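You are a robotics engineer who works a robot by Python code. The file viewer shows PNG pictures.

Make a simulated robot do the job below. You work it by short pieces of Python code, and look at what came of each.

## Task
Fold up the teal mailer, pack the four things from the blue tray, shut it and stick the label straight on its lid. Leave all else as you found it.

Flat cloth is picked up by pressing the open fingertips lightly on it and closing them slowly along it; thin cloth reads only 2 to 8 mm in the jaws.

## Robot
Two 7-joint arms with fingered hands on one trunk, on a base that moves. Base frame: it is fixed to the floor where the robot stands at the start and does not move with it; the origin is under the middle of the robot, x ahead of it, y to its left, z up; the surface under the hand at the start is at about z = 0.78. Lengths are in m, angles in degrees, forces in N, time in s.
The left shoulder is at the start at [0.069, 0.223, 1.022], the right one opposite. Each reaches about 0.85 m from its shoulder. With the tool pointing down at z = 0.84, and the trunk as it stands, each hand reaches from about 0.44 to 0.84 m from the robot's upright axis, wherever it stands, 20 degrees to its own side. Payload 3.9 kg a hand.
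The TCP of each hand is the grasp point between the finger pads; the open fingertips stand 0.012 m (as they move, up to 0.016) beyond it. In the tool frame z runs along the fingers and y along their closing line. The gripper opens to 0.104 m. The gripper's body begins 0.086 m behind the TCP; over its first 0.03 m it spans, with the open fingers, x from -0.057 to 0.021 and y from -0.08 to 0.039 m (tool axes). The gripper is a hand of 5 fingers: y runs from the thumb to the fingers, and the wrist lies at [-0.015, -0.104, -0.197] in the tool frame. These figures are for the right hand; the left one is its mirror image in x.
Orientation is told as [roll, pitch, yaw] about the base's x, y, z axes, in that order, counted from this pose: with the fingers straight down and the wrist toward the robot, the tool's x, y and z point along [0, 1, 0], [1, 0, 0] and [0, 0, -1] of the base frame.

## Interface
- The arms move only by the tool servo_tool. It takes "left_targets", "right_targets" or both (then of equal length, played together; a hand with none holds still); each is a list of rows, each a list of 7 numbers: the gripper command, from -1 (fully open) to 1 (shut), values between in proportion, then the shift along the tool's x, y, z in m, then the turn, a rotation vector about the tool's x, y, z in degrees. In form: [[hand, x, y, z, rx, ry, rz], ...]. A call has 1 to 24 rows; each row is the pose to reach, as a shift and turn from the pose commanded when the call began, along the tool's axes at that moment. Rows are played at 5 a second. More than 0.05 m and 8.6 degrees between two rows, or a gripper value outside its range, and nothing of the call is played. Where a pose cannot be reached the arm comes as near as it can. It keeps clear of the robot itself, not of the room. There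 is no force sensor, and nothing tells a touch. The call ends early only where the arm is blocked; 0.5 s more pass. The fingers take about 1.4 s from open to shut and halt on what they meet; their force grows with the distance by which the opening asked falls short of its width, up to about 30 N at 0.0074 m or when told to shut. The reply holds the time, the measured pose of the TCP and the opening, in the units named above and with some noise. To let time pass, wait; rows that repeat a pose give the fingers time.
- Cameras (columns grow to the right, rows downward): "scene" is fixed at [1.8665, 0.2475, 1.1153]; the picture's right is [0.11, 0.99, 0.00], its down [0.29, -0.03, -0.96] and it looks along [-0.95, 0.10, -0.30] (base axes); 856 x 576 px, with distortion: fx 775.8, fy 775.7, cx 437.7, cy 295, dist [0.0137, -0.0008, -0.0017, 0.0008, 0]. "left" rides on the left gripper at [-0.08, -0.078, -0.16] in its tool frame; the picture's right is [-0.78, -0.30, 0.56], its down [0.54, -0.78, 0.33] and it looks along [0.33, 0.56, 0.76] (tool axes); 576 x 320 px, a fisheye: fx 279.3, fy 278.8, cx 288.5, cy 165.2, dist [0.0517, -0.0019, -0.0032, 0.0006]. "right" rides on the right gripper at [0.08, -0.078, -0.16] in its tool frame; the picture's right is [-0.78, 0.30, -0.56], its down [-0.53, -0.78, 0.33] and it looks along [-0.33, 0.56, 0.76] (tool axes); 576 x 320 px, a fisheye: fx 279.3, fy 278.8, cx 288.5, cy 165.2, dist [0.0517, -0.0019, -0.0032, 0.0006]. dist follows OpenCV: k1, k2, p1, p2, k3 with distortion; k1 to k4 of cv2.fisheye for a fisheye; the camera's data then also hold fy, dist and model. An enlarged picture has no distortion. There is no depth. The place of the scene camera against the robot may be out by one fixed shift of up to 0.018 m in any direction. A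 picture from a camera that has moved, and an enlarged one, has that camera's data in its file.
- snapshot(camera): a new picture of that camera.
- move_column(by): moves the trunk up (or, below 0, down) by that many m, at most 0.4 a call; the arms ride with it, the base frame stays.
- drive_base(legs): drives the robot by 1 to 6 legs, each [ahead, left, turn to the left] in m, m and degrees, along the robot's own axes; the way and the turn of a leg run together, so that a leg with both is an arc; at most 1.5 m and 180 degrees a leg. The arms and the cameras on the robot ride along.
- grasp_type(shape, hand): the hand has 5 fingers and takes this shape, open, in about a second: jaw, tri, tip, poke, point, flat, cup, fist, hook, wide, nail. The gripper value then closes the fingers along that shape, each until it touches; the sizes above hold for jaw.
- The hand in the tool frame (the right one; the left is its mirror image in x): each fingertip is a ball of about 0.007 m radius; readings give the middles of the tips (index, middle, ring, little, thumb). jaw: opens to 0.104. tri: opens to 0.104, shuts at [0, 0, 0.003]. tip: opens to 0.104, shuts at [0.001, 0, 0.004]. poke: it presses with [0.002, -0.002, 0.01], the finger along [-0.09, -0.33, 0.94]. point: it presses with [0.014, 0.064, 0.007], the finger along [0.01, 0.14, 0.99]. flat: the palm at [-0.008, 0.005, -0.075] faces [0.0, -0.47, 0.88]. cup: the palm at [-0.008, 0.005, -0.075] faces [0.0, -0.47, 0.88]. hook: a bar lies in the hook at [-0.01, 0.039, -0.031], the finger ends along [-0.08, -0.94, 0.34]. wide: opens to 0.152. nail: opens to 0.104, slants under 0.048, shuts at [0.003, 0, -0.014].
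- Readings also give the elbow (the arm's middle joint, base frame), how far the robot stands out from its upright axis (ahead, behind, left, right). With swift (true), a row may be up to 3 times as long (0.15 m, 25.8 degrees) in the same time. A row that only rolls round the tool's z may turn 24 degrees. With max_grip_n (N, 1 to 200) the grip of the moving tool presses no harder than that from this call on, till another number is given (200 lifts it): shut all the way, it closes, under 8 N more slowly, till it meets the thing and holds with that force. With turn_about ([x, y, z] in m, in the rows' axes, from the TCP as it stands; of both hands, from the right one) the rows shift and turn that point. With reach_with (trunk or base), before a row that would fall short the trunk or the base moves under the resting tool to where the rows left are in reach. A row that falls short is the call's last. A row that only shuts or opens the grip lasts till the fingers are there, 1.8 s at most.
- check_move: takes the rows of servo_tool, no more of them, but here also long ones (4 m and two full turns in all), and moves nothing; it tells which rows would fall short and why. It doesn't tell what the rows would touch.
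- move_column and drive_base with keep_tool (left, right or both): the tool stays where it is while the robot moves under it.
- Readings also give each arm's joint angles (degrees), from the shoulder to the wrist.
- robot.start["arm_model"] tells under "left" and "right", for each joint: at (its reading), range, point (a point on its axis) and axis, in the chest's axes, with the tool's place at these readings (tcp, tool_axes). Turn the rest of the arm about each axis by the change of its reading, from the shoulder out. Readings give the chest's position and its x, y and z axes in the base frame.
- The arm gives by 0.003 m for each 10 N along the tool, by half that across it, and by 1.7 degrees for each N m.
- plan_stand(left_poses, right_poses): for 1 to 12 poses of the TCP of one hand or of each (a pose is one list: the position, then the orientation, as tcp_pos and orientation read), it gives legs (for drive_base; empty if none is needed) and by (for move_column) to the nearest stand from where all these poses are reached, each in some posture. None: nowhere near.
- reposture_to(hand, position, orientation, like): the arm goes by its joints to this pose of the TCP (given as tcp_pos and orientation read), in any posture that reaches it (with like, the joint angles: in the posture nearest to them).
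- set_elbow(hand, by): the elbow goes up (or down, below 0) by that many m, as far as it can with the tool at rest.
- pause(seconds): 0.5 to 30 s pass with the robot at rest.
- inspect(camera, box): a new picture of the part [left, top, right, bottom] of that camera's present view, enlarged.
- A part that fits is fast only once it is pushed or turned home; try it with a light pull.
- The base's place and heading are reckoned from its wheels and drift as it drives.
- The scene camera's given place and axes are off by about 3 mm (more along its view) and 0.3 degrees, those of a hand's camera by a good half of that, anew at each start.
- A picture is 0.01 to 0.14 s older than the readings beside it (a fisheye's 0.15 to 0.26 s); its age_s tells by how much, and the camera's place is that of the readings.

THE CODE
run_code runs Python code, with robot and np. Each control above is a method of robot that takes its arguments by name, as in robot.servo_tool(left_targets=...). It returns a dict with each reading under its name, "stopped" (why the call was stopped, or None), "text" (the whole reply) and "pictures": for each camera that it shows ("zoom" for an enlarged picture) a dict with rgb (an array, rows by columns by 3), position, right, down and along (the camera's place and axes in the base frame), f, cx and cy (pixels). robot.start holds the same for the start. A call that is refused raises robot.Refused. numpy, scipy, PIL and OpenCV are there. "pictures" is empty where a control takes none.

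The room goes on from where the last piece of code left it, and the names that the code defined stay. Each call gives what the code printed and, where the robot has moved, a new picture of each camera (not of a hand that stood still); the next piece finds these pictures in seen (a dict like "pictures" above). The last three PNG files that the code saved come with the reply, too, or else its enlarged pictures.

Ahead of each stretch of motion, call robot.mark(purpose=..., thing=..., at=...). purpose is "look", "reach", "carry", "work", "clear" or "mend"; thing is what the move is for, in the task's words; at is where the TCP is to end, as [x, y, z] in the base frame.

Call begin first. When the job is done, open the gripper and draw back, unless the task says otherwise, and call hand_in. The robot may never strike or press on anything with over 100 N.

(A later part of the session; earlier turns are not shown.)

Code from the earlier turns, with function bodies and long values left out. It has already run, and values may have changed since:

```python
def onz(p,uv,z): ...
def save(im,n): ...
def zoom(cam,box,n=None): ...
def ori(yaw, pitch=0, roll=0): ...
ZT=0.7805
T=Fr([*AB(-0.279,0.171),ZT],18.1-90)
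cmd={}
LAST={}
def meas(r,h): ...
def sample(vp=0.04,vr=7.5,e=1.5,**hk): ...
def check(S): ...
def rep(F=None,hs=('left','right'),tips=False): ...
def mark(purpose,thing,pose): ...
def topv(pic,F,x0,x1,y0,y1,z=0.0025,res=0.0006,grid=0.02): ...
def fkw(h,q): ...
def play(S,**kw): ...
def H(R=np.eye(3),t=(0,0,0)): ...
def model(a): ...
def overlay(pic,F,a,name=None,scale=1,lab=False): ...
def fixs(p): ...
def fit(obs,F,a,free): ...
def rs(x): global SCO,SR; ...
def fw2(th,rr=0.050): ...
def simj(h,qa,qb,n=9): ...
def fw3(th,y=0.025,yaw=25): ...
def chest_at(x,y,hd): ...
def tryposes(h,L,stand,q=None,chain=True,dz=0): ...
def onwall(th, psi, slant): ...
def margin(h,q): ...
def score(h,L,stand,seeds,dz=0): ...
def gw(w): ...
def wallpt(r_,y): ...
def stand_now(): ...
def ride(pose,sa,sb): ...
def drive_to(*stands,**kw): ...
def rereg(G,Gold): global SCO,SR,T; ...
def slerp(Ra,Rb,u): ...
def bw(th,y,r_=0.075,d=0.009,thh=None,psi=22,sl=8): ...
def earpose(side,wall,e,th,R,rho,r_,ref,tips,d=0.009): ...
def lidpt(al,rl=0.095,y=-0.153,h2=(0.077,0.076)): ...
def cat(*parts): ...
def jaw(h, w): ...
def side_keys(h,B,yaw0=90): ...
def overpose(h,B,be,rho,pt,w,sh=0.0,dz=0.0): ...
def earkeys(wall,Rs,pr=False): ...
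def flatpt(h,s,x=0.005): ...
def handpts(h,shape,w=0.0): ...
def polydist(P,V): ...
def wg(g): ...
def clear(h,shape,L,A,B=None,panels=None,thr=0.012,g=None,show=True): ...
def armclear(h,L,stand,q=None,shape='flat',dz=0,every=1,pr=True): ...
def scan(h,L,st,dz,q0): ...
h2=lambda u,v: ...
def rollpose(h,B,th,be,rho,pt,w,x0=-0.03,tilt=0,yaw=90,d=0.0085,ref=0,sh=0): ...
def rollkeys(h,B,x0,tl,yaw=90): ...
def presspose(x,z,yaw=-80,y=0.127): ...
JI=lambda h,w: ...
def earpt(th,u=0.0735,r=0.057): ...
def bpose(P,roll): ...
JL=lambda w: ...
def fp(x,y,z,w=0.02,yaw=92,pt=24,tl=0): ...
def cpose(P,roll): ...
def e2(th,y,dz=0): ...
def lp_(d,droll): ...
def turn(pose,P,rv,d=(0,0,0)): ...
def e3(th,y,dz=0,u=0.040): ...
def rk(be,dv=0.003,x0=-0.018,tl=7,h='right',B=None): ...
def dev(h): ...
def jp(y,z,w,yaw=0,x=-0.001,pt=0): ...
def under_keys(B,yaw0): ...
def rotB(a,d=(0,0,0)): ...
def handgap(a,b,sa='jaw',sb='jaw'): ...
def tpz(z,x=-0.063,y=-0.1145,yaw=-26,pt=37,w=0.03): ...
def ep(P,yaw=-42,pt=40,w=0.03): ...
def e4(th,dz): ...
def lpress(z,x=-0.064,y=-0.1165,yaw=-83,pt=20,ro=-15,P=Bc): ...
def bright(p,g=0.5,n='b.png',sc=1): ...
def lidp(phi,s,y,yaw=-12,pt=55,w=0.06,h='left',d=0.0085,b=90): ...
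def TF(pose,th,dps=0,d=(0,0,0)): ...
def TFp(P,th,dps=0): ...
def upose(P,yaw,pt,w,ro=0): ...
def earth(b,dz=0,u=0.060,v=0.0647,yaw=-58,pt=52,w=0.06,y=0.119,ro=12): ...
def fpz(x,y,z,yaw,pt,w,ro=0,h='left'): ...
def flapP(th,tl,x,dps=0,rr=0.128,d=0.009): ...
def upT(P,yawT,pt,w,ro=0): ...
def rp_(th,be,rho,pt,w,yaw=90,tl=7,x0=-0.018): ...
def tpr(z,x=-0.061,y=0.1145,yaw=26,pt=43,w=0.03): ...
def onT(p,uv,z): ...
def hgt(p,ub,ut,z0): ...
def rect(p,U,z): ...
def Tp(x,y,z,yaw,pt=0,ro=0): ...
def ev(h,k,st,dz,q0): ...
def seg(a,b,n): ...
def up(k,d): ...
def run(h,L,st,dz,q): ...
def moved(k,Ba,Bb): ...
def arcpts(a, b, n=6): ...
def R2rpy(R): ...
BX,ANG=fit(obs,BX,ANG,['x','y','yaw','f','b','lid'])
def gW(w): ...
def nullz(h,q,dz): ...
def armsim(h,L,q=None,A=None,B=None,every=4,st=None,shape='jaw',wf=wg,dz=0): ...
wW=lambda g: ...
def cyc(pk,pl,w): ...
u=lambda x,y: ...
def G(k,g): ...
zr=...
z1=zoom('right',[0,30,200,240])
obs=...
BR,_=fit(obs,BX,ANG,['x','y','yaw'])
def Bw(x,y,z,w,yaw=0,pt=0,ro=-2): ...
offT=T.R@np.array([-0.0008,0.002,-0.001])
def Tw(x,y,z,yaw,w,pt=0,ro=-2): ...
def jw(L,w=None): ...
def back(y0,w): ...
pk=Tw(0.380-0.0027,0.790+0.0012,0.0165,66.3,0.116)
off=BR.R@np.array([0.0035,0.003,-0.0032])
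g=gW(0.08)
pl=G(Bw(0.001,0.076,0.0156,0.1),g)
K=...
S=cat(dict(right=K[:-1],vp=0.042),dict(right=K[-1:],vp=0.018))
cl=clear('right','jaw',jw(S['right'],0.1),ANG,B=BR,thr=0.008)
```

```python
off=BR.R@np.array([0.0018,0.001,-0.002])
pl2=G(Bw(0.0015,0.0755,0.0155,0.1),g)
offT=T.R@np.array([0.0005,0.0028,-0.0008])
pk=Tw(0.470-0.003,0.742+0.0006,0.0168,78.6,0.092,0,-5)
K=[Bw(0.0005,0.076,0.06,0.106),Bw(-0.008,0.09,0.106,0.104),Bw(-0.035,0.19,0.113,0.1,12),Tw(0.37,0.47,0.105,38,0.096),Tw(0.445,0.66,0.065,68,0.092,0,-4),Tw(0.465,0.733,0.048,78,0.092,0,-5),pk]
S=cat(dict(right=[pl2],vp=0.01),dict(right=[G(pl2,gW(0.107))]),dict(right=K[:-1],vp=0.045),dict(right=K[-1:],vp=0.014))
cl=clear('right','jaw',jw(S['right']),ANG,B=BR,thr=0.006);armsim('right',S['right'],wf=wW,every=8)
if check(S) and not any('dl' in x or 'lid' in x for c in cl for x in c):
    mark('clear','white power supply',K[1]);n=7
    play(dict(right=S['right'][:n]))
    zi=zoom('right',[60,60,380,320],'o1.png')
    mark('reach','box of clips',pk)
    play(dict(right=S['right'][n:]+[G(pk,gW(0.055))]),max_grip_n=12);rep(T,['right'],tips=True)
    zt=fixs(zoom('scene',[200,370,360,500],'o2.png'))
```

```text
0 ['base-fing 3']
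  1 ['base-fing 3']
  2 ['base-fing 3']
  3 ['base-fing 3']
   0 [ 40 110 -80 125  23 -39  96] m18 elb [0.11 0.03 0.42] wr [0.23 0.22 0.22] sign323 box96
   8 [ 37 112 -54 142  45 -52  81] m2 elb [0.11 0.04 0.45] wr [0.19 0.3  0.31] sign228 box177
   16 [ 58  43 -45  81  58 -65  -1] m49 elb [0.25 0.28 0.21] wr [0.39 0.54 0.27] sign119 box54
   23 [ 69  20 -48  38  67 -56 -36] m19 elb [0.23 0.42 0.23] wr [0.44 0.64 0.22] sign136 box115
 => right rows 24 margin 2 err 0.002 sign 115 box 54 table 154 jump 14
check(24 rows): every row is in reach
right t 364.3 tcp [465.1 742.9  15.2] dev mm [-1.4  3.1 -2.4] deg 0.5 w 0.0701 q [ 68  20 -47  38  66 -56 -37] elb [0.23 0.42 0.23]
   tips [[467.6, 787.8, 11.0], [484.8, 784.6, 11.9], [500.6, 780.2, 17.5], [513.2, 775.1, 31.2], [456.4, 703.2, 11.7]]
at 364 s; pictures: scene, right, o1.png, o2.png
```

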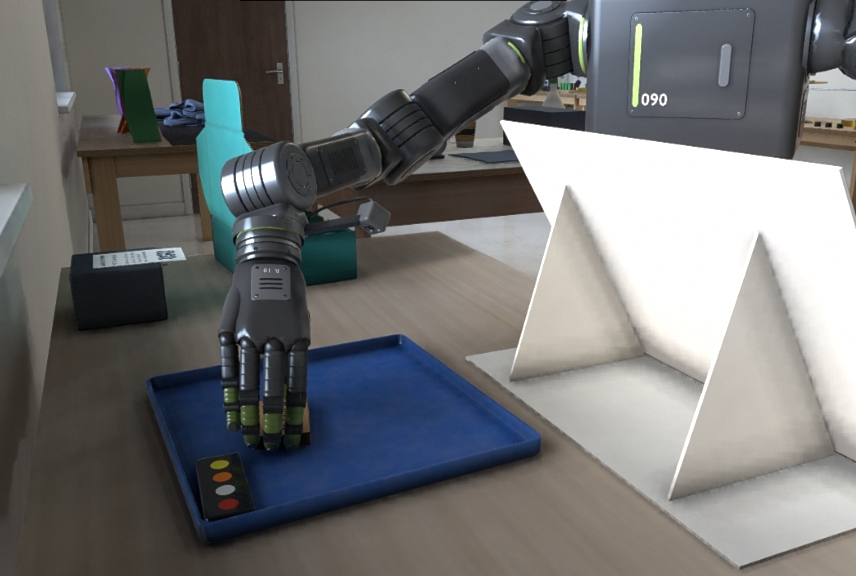

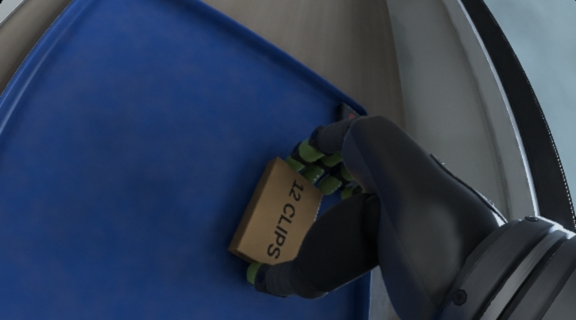

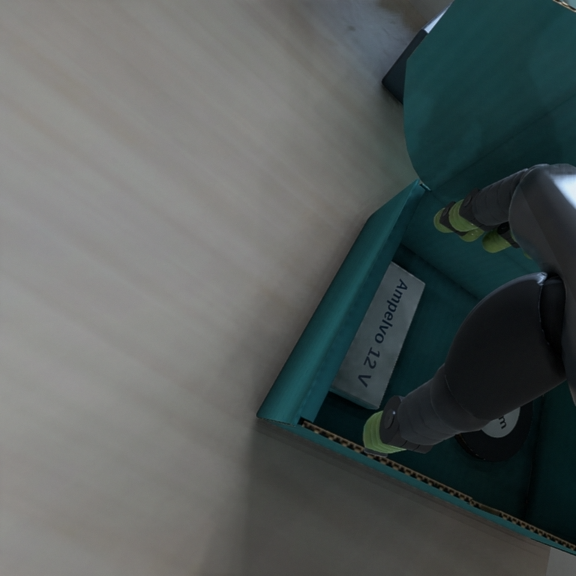

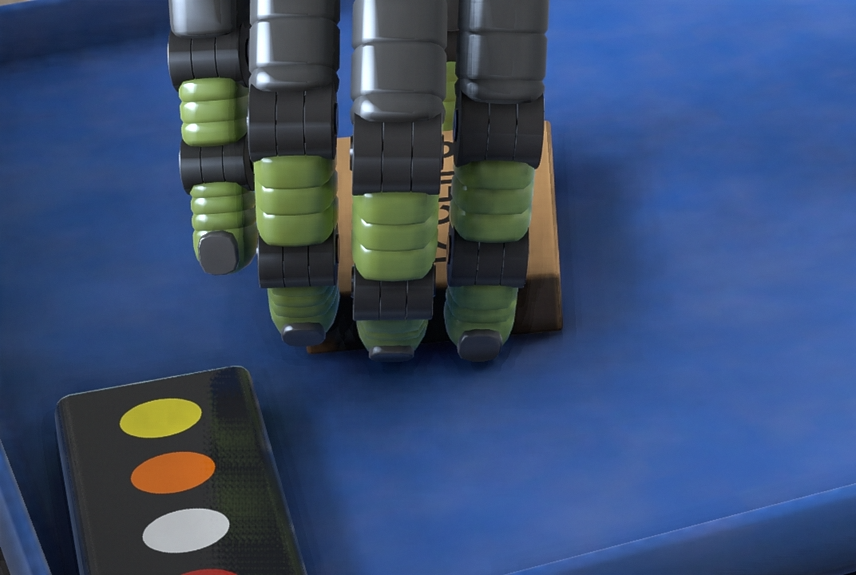

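```python
print([ (BR.l(onz(zi,p,ZT+0.018))*1000).round(0).tolist() for p in ((425,283),(378,405),(392,262))],[ (BR.l(onz(zi,p,ZT+0.0145))*1000).round(0).tolist() for p in ((463,447),(490,458),(528,430))])
g=gW(0.055);off=BR.R@np.array([0.0025,0.0017,-0.0022])
pl=G(Bw(0.0,0.0285,0.0143,0.1,0,0,-5),g)
K=[G(up(pk,0.03),g),G(Tw(0.435,0.64,0.075,65,0.1,0,-5),g),G(Tw(0.375,0.47,0.112,38,0.1,0,-5),g),G(Bw(-0.02,0.19,0.116,0.1,10,0,-5),g),G(Bw(-0.003,0.055,0.105,0.1,1,0,-5),g),G(Bw(0.0,0.029,0.055,0.1,0,0,-5),g),pl]
S=cat(dict(right=K[:-1],vp=0.042),dict(right=K[-1:],vp=0.018))
cl=clear('right','jaw',jw(S['right'],0.074),ANG,B=BR,thr=0.008);armsim('right',S['right'],wf=lambda g:0.074,every=0)
if check(S) and not any('dl' in x for c in cl for x in c):
    mark('carry','box of clips',pl)
    play(S);rep(BR,['right'],tips=True)
```

```text
[[49.0, 55.0, 18.0], [-48.0, 54.0, 18.0], [48.0, 89.0, 18.0]] [[-47.0, -27.0, 14.0], [-45.0, -56.0, 14.0], [-11.0, -91.0, 14.0]]
  21 ['base-fing 2']
 => right rows 22 margin 3 err 0.000 sign 108 box 60 table 158 jump 16
check(22 rows): every row is in reach
right t 369.4 tcp [ 1.6 28.2 15.7] dev mm [ 4.1  1.4 -0.8] deg 0.4 w 0.0695 q [ 45 112 -87 121  23 -33  91] elb [0.1  0.03 0.43]
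   tips [[46.2, 34.5, 11.4], [45.9, 15.9, 12.6], [43.9, 1.8, 18.8], [42.7, -12.5, 31.9], [-39.0, 28.8, 12.3]]
at 369 s; pictures: scene, right
```

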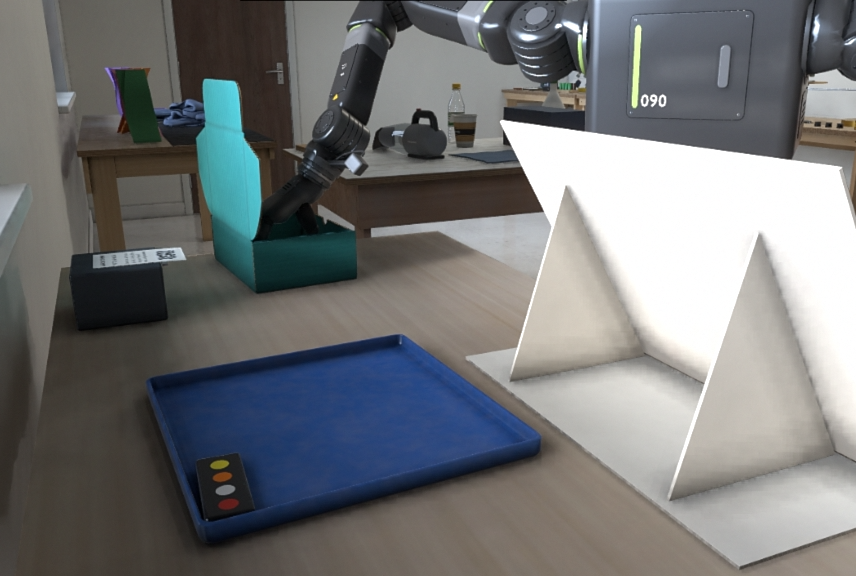

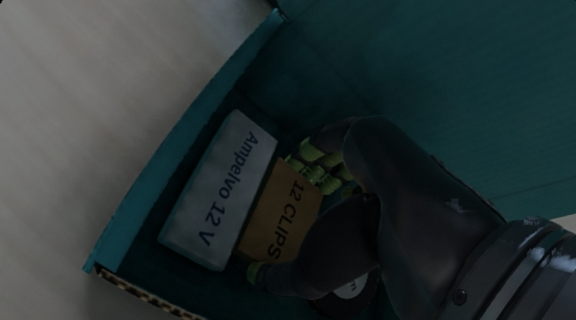

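```python
offT=T.R@np.array([-0.0014,0.003,-0.0024])
IT=np.array([0.0058,0.057,0.002])
def ix(x,y,z,yaw=62,pt=4,ro=-18): R=T.R@ori(yaw,pt,ro);return (T.w([x,y,z])-R@IT-offT,R,gW(0.10))
off=BR.R@np.array([0.004,0.0014,-0.001])
pl2=G(Bw(0.0015,0.0282,0.014,0.1,0,0,-5),g)
K=[Bw(0.001,0.029,0.06,0.086,0,0,-5),Bw(-0.006,0.05,0.104,0.088,0,0,-5),Bw(-0.03,0.19,0.113,0.09,12,0,-6),Tw(0.37,0.47,0.105,35,0.096,0,-10),ix(0.49,0.76,0.06,58),ix(0.523,0.821,0.028)]
S=cat(dict(right=[pl2],vp=0.01),dict(right=[G(pl2,gW(0.086))]),dict(right=K,vp=0.04))
cl=clear('right','jaw',jw(S['right']),ANG,B=BR,thr=0.006);armsim('right',S['right'],wf=wW,every=8);check(S)
```

```text
0 ['base-fing 1']
  1 ['base-fing 1']
  2 ['base-fing 1']
  3 ['base-fing 1']
   0 [ 45 113 -88 122  22 -34  92] m22 elb [0.09 0.03 0.43] wr [0.23 0.18 0.21] sign362 box94
   8 [ 38 118 -61 140  42 -48  81] m4 elb [0.08 0.04 0.47] wr [0.2  0.27 0.31] sign264 box170
   16 [ 53  51 -46 102  37 -76  28] m38 elb [0.24 0.23 0.22] wr [0.32 0.52 0.28] sign81 box84
   22 [ 70  16 -55  39  41 -46  -8] m20 elb [0.22 0.44 0.23] wr [0.41 0.68 0.22] sign99 box141
 => right rows 23 margin 2 err 0.001 sign 81 box 76 table 151 jump 16
check(23 rows): every row is in reach
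at 369 s; pictures: scene
```

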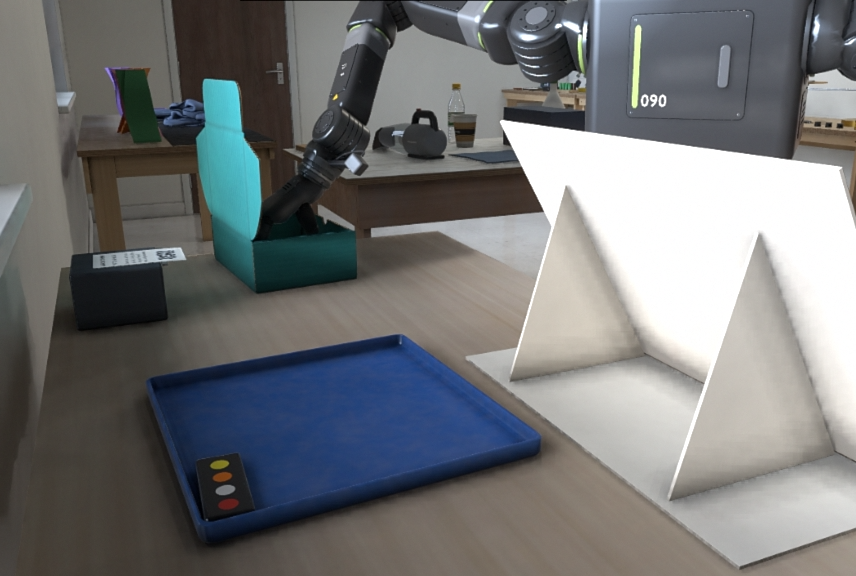

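```python
mark('clear','box of clips',K[1]);n=7
play(dict(right=S['right'][:n]))
zi=zoom('right',[60,60,400,320],'o1.png')
mark('reach','remote control',K[-1])
play(dict(right=S['right'][n:]));rep(T,['right'],tips=True)
zt=fixs(zoom('scene',[170,400,300,530],'o2.png'));zr=zoom('right',[250,80,370,200],'o3.png')
```

```text
right t 376.7 tcp [503.8 767.7  26.9] dev mm [ 0.8  2.9 -3.4] deg 0.4 w 0.097 q [ 70  17 -55  41  42 -46  -7] elb [0.23 0.44 0.23]
   tips [[524.7, 820.2, 24.5], [539.9, 812.8, 30.5], [553.3, 806.9, 38.7], [556.7, 797.5, 58.5], [479.0, 716.4, 21.2]]
at 377 s; pictures: scene, right, o1.png, o2.png, o3.png
```

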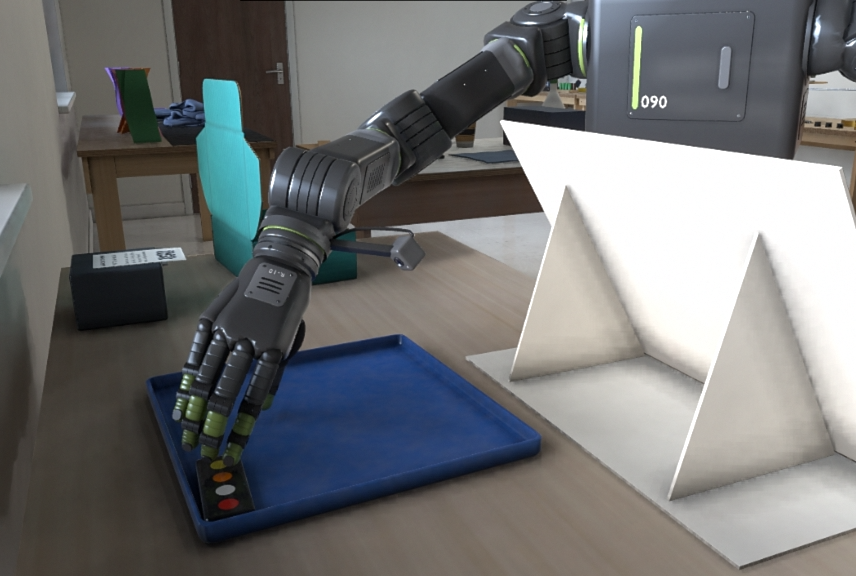

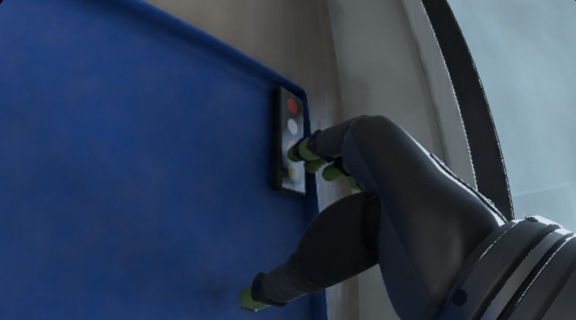

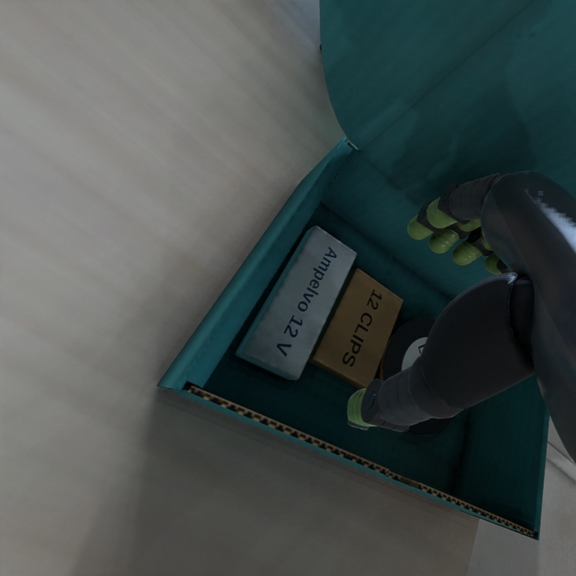

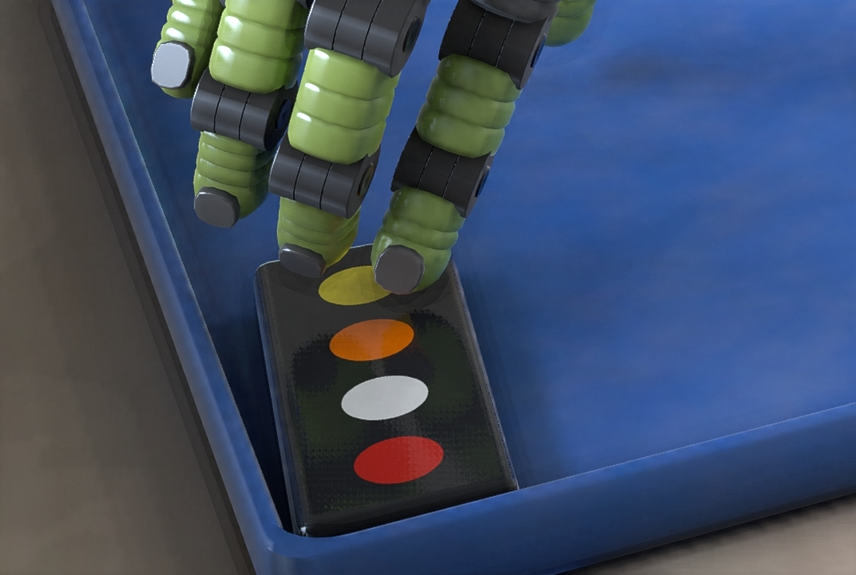

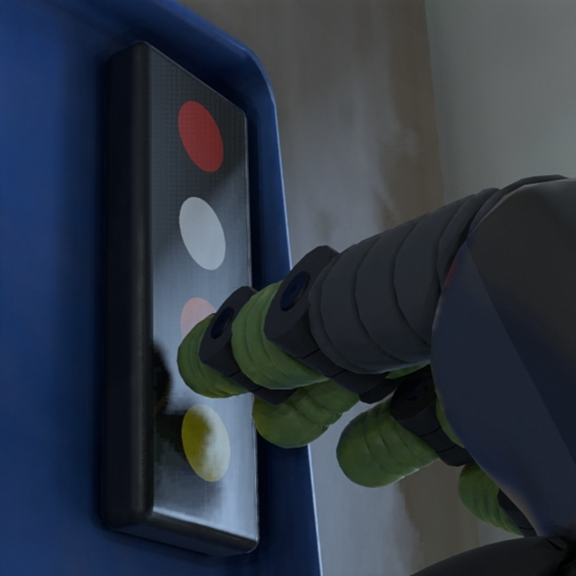

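```python
k0=(*cmd['right'],gW(0.10))
def sh(k,d): return (k[0]+T.R@np.array(d,float),k[1],*k[2:])
S=cat(dict(right=[sh(k0,(-0.001,0,-0.0036))],vp=0.004),dict(right=[sh(k0,(-0.019,-0.022,-0.0038))],vp=0.012))
mark('work','remote control, drawn off the rim',sh(k0,(-0.075,-0.10,-0.004)))
play(S);rep(T,['right'],tips=True)
zt2=fixs(zoom('scene',[170,400,300,530],'o2.png'))
```

```text
right t 378.2 tcp [482.7 744.7  25.5] dev mm [-1.3  1.9 -1. ] deg 0.4 w 0.097 q [ 65  24 -55  56  38 -51   0] elb [0.24 0.4  0.21]
   tips [[503.6, 797.2, 23.0], [518.9, 789.8, 29.0], [532.3, 783.9, 37.2], [535.7, 774.6, 57.0], [458.0, 693.4, 19.9]]
at 378 s; pictures: scene, right, o2.png
```

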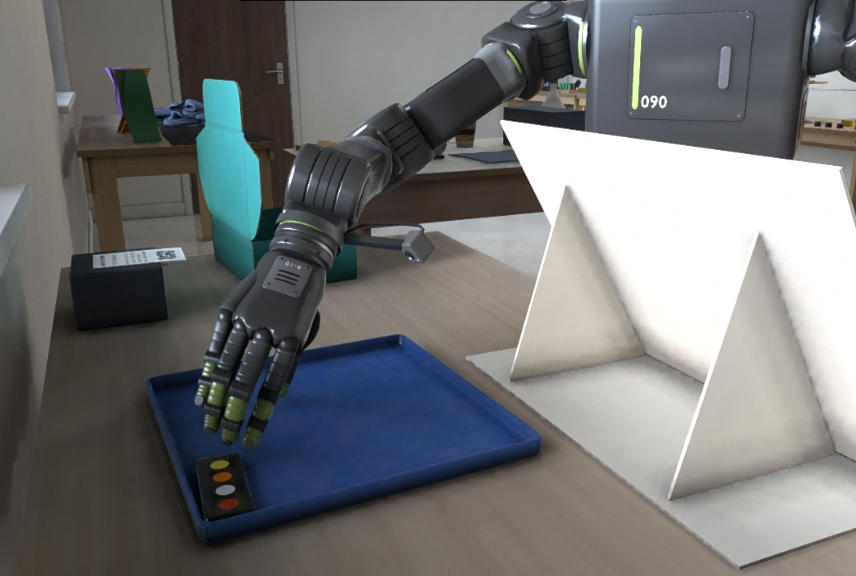

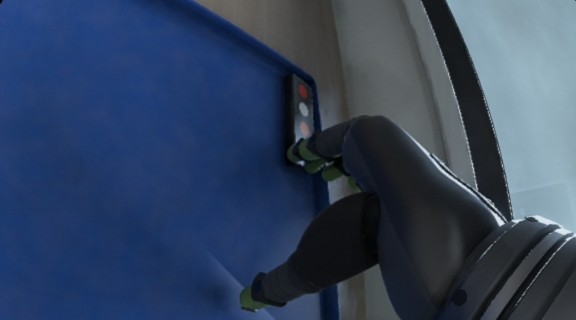

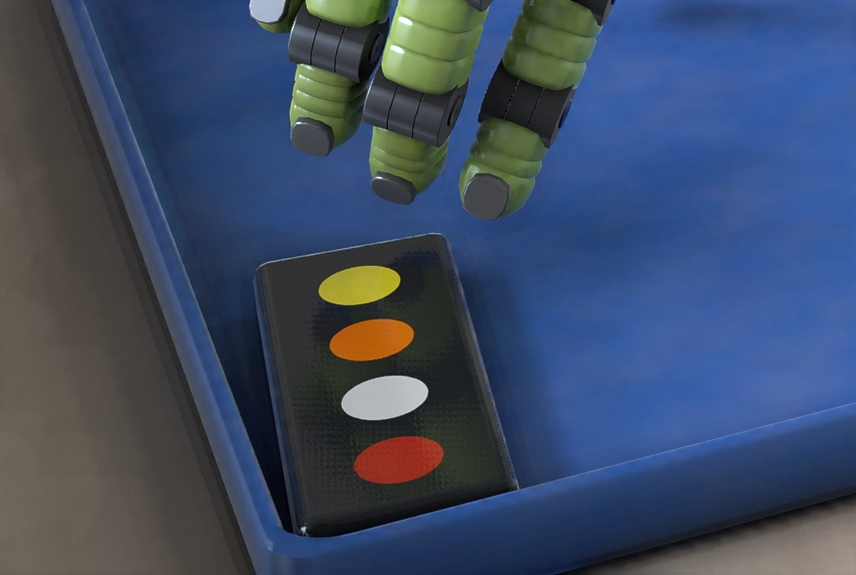

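```python
k1=sh(k0,(0.006,0.004,0.003))
S=cat(dict(right=[sh(k0,(-0.008,-0.010,0.004)),k1],vp=0.02),dict(right=[sh(k1,(0,0,-0.0095))],vp=0.005))
mark('mend','remote control, fingertip onto it',k1)
play(S);rep(T,['right'],tips=True)
zt2=fixs(zoom('scene',[170,400,300,530],'o2.png'));zr=zoom('right',[250,80,370,200],'o3.png')
```

```text
right t 379.9 tcp [507.7 772.9  22.1] dev mm [-1.4  4.1 -1.7] deg 0.3 w 0.097 q [ 70  15 -54  36  42 -44 -10] elb [0.22 0.45 0.23]
   tips [[528.5, 825.4, 19.7], [543.8, 818.0, 25.7], [557.2, 812.0, 33.9], [560.5, 802.7, 53.8], [482.9, 721.6, 16.4]]
at 380 s; pictures: scene, right, o2.png, o3.png
```

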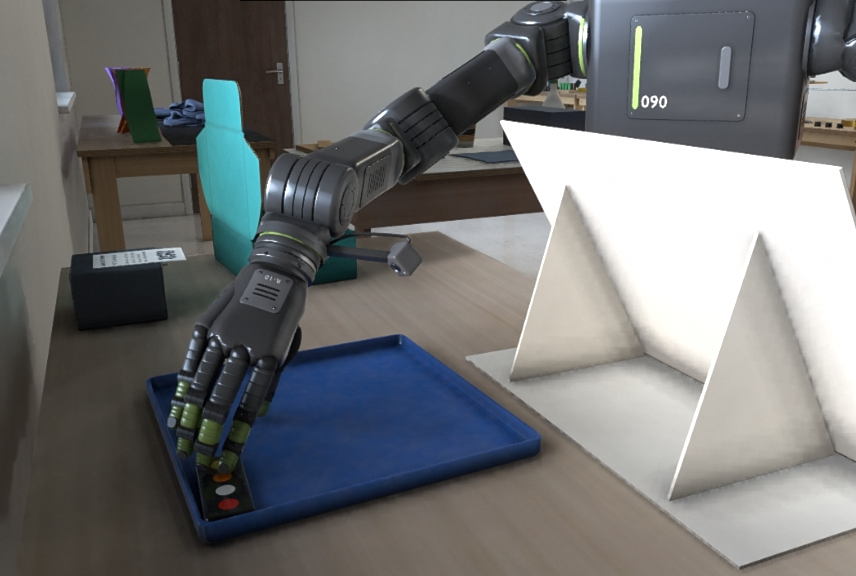

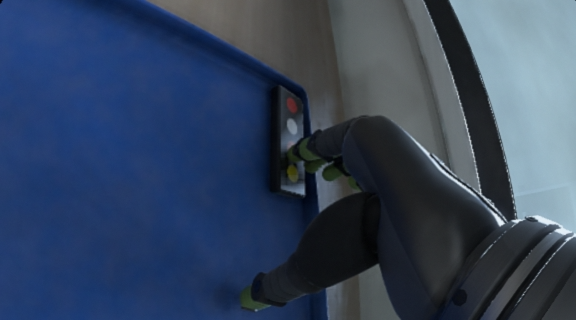

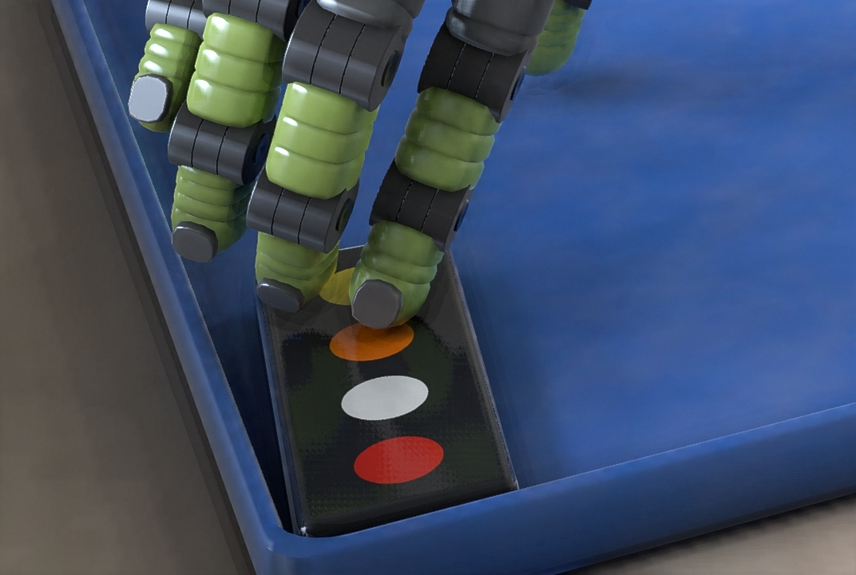

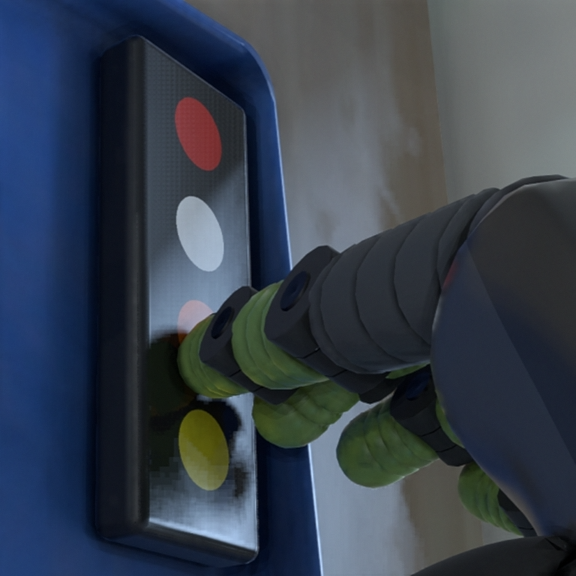

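```python
print(LAST['right_fingertips'][0])
k2=sh((*cmd['right'],gW(0.10)),(0,0,-0.0035))
play(dict(right=[k2]));rep(T,['right'],tips=True);print(LAST['right_fingertips'][0])
zt2=fixs(zoom('scene',[170,400,300,530],'o2.png'))
```

```text
[0.0064, 0.056, 0.0045]
right t 380.6 tcp [506.4 771.2  20.9] dev mm [-2.7  2.4  0.6] deg 0.5 w 0.0984 q [ 70  15 -54  37  42 -44  -9] elb [0.22 0.45 0.23]
   tips [[528.1, 825.7, 20.4], [542.5, 816.3, 24.7], [555.9, 810.3, 32.9], [559.2, 800.9, 52.7], [481.6, 719.9, 15.0]]
[0.006, 0.0583, 0.003]
at 381 s; pictures: scene, o2.png
```

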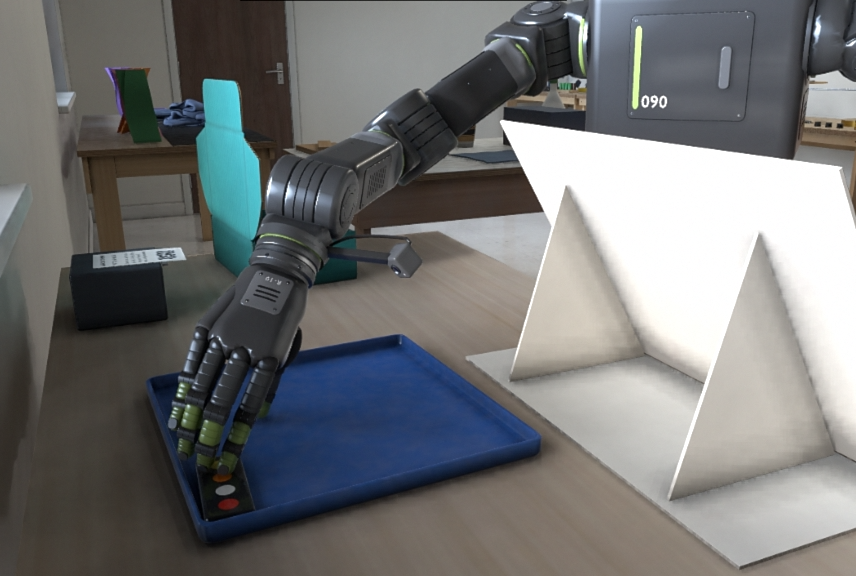

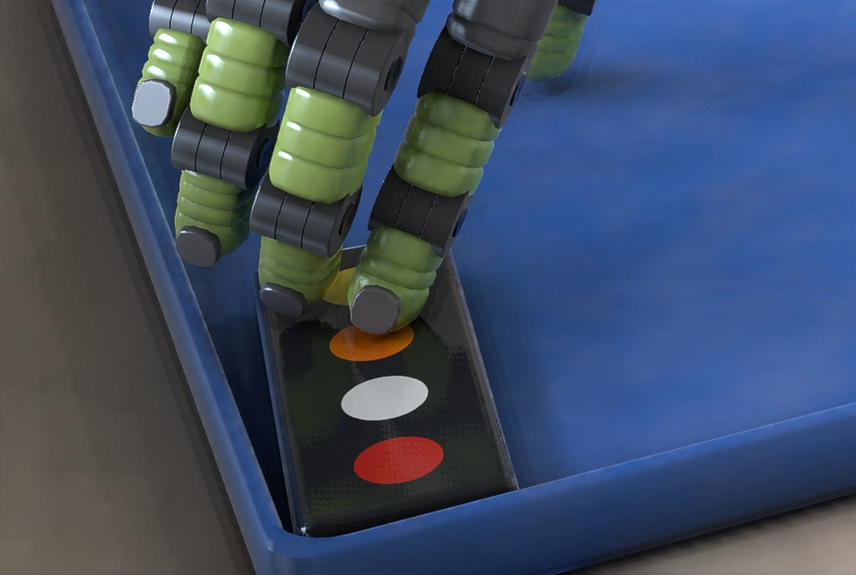

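```python
mark('work','remote control, drawn off the rim',sh(k2,(-0.075,-0.10,0)))
S=sample(right=[sh(k2,(-0.018,-0.023,-0.0008))],vp=0.01)
play(S);rep(T,['right'],tips=True);print(LAST['right_fingertips'][0])
zt2=fixs(zoom('scene',[170,400,300,530],'o2.png'))
```

```text
right t 381.9 tcp [490.5 747.4  20.4] dev mm [-0.5  1.6  0.9] deg 0.6 w 0.0989 q [ 65  22 -54  52  38 -48  -2] elb [0.23 0.4  0.21]
   tips [[512.3, 801.9, 20.1], [526.6, 792.4, 24.4], [540.0, 786.5, 32.6], [543.3, 777.0, 52.4], [465.8, 696.1, 14.3]]
[0.006, 0.0583, 0.003]
at 382 s; pictures: scene, right, o2.png
```

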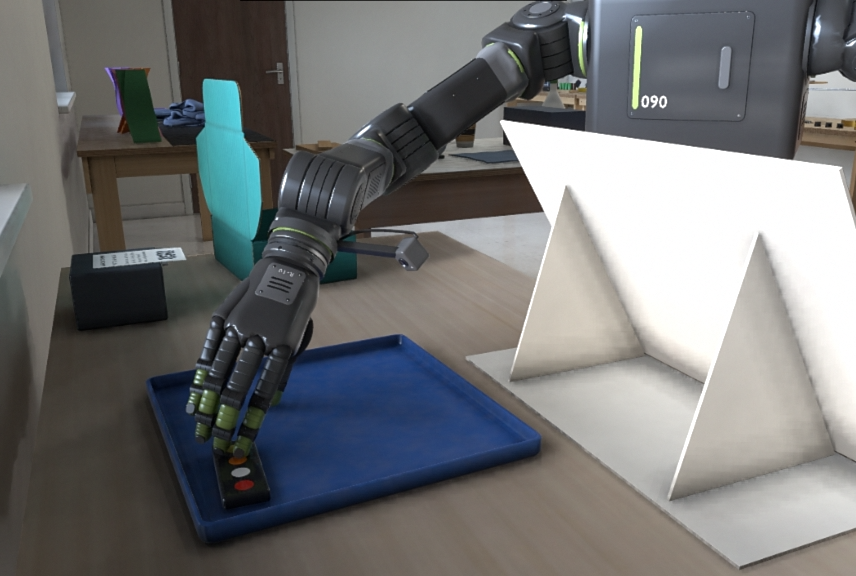

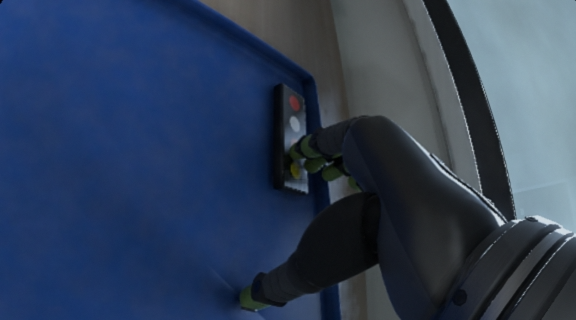

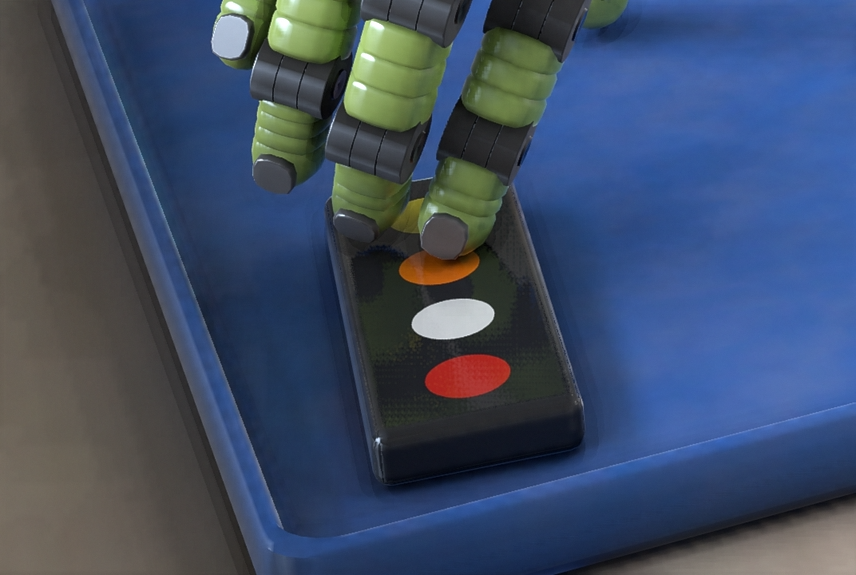

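```python
k3=sh(k2,(-0.072,-0.092,-0.001))
play(sample(right=[k3],vp=0.02));rep(T,['right'],tips=True)
zt2=fixs(zoom('scene',[220,350,350,480],'o2.png'));zr=zoom('right',[240,70,370,215],'o3.png')
save(topv(zr,T,0.40,0.52,0.68,0.82,z=0.0145,res=0.0002,grid=0.01),'o1.png')
```

```text
right t 383.6 tcp [436.7 678.8  22. ] dev mm [-0.4  2.   2.7] deg 1.0 w 0.0955 q [ 55  38 -54  82  34 -56  11] elb [0.24 0.31 0.19]
   tips [[456.5, 728.2, 19.5], [472.7, 723.9, 26.4], [486.0, 717.9, 34.6], [489.3, 708.3, 54.4], [412.1, 627.5, 15.5]]
at 384 s; pictures: scene, right, o2.png, o3.png, o1.png
```

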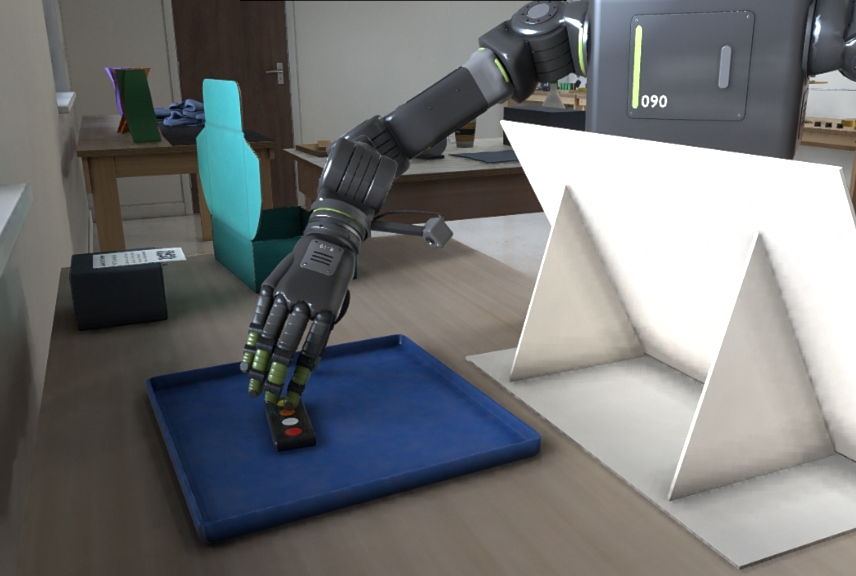

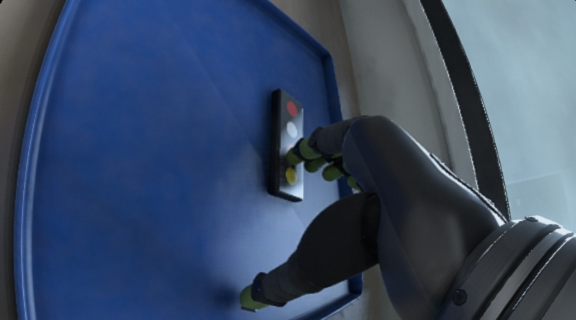

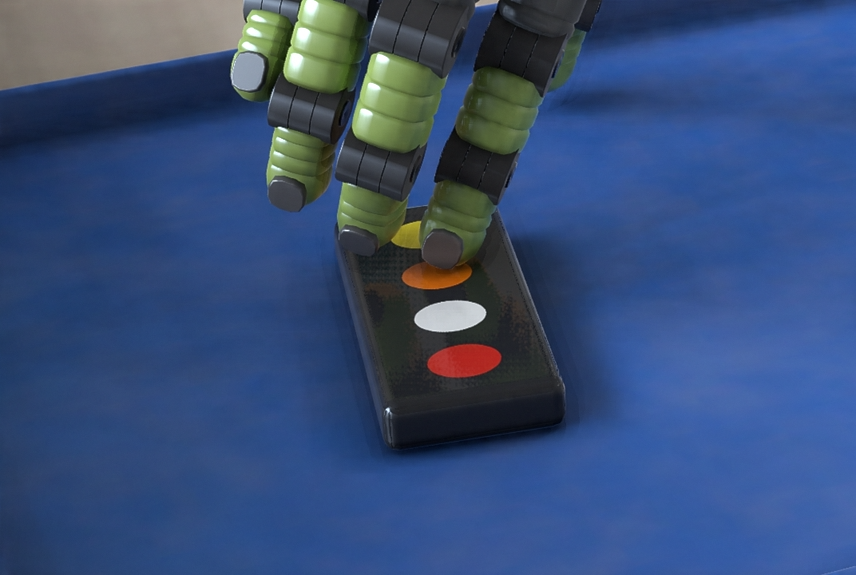

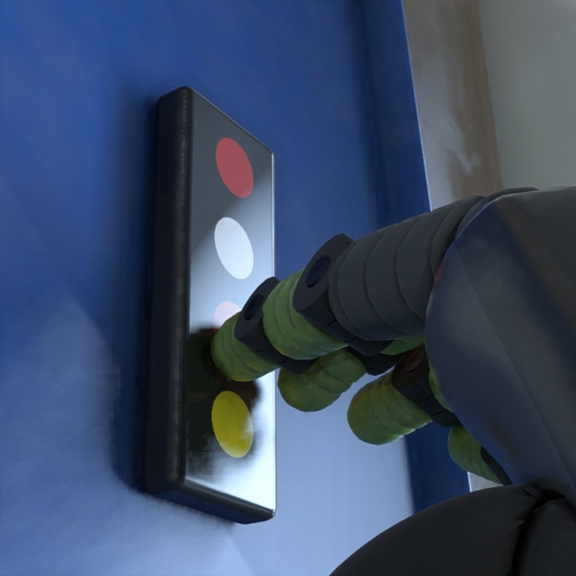

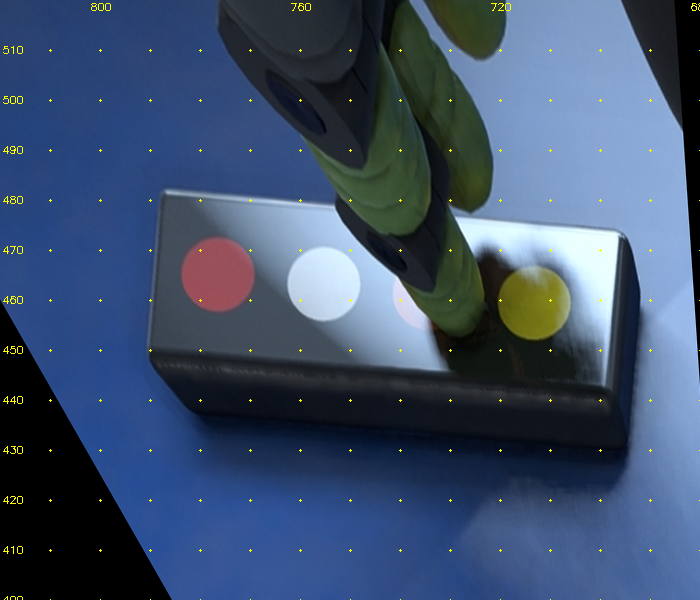

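```python
offT=T.R@np.array([-0.001,0.0028,-0.0015])
pk=Tw(0.4625-0.0025,0.7428+0.0002,0.0138,84.8,0.11,0,-5)
K=[sh(k3,(0,0.002,0.016)),Tw(0.455,0.730,0.04,80,0.11,0,-7),Tw(0.46,0.743,0.03,84.8,0.11,0,-5)]
S=cat(dict(right=K,vp=0.025),dict(right=[pk],vp=0.01))
armsim('right',S['right'],wf=wW,every=0)
if check(S):
    mark('reach','remote control',pk)
    play(dict(right=S['right']+[G(pk,gW(0.075))]),max_grip_n=12);rep(T,['right'],tips=True)
    zt=fixs(zoom('scene',[210,360,360,490],'o2.png'))
```

```text
=> right rows 8 margin 17 err 0.000 sign 113 box 65 table 137 jump 17
check(8 rows): every row is in reach
right t 386.6 tcp [459.8 741.4  13.7] dev mm [-1.2  1.2 -1.6] deg 0.4 w 0.0916 q [ 70  20 -49  37  73 -57 -45] elb [0.24 0.42 0.23]
   tips [[458.4, 793.8, 9.8], [475.8, 791.6, 10.8], [490.7, 787.5, 15.9], [505.9, 786.5, 32.4], [455.7, 687.0, 10.8]]
at 387 s; pictures: scene, right, o2.png
```

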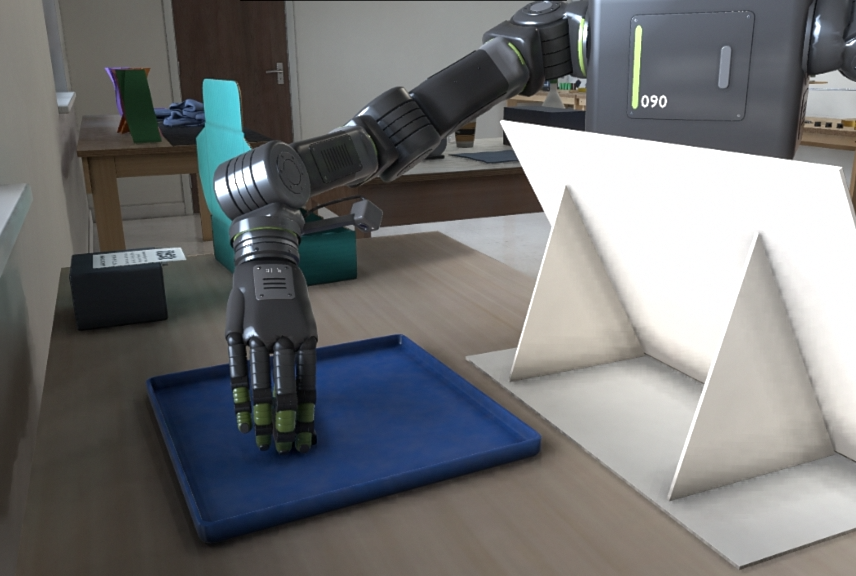

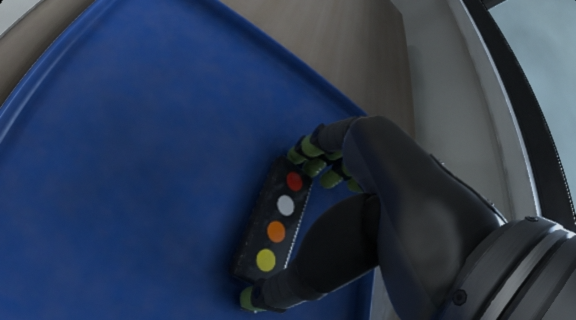

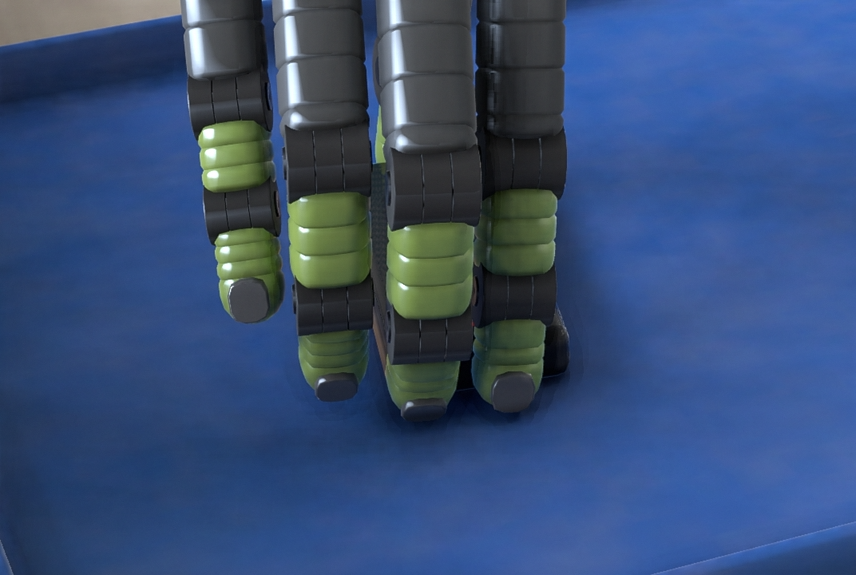

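```python
g=gW(0.075);off=BR.R@np.array([0.0035,0.0028,-0.0025])
pl=G(Bw(-0.001,-0.046,0.0262,0.1,0,0,-5),g)
K=[G(up(pk,0.03),g),G(Tw(0.43,0.64,0.075,68,0.1,0,-5),g),G(Tw(0.375,0.47,0.112,40,0.1,0,-5),g),G(Bw(-0.028,0.19,0.116,0.1,10,0,-5),g),G(Bw(-0.008,0.0,0.108,0.1,1,0,-5),g),G(Bw(-0.001,-0.044,0.065,0.1,0,0,-5),g),pl]
S=cat(dict(right=K[:-1],vp=0.042),dict(right=K[-1:],vp=0.018))
cl=clear('right','jaw',jw(S['right'],0.092),ANG,B=BR,thr=0.007);armsim('right',S['right'],wf=lambda g:0.092,every=0)
if check(S) and not any('dl' in x for c in cl for x in c):
    mark('carry','remote control',pl)
    play(S);rep(BR,['right'],tips=True)
    zi=zoom('right',[100,60,400,320]);bright(zi,0.55,'o1.png',1.3)
```

```text
=> right rows 24 margin 2 err 0.003 sign 109 box 57 table 167 jump 16
check(24 rows): every row is in reach
right t 392.6 tcp [ -0.4 -47.5  26.6] dev mm [ 4.1  1.3 -2.1] deg 0.4 w 0.0885 q [ 53 119 -96 113  33 -21  75] elb [0.05 0.02 0.44]
   tips [[49.7, -41.9, 21.4], [50.0, -58.3, 23.1], [42.8, -73.5, 28.6], [43.8, -88.9, 42.6], [-55.4, -48.4, 23.6]]
at 393 s; pictures: scene, right, o1.png
```

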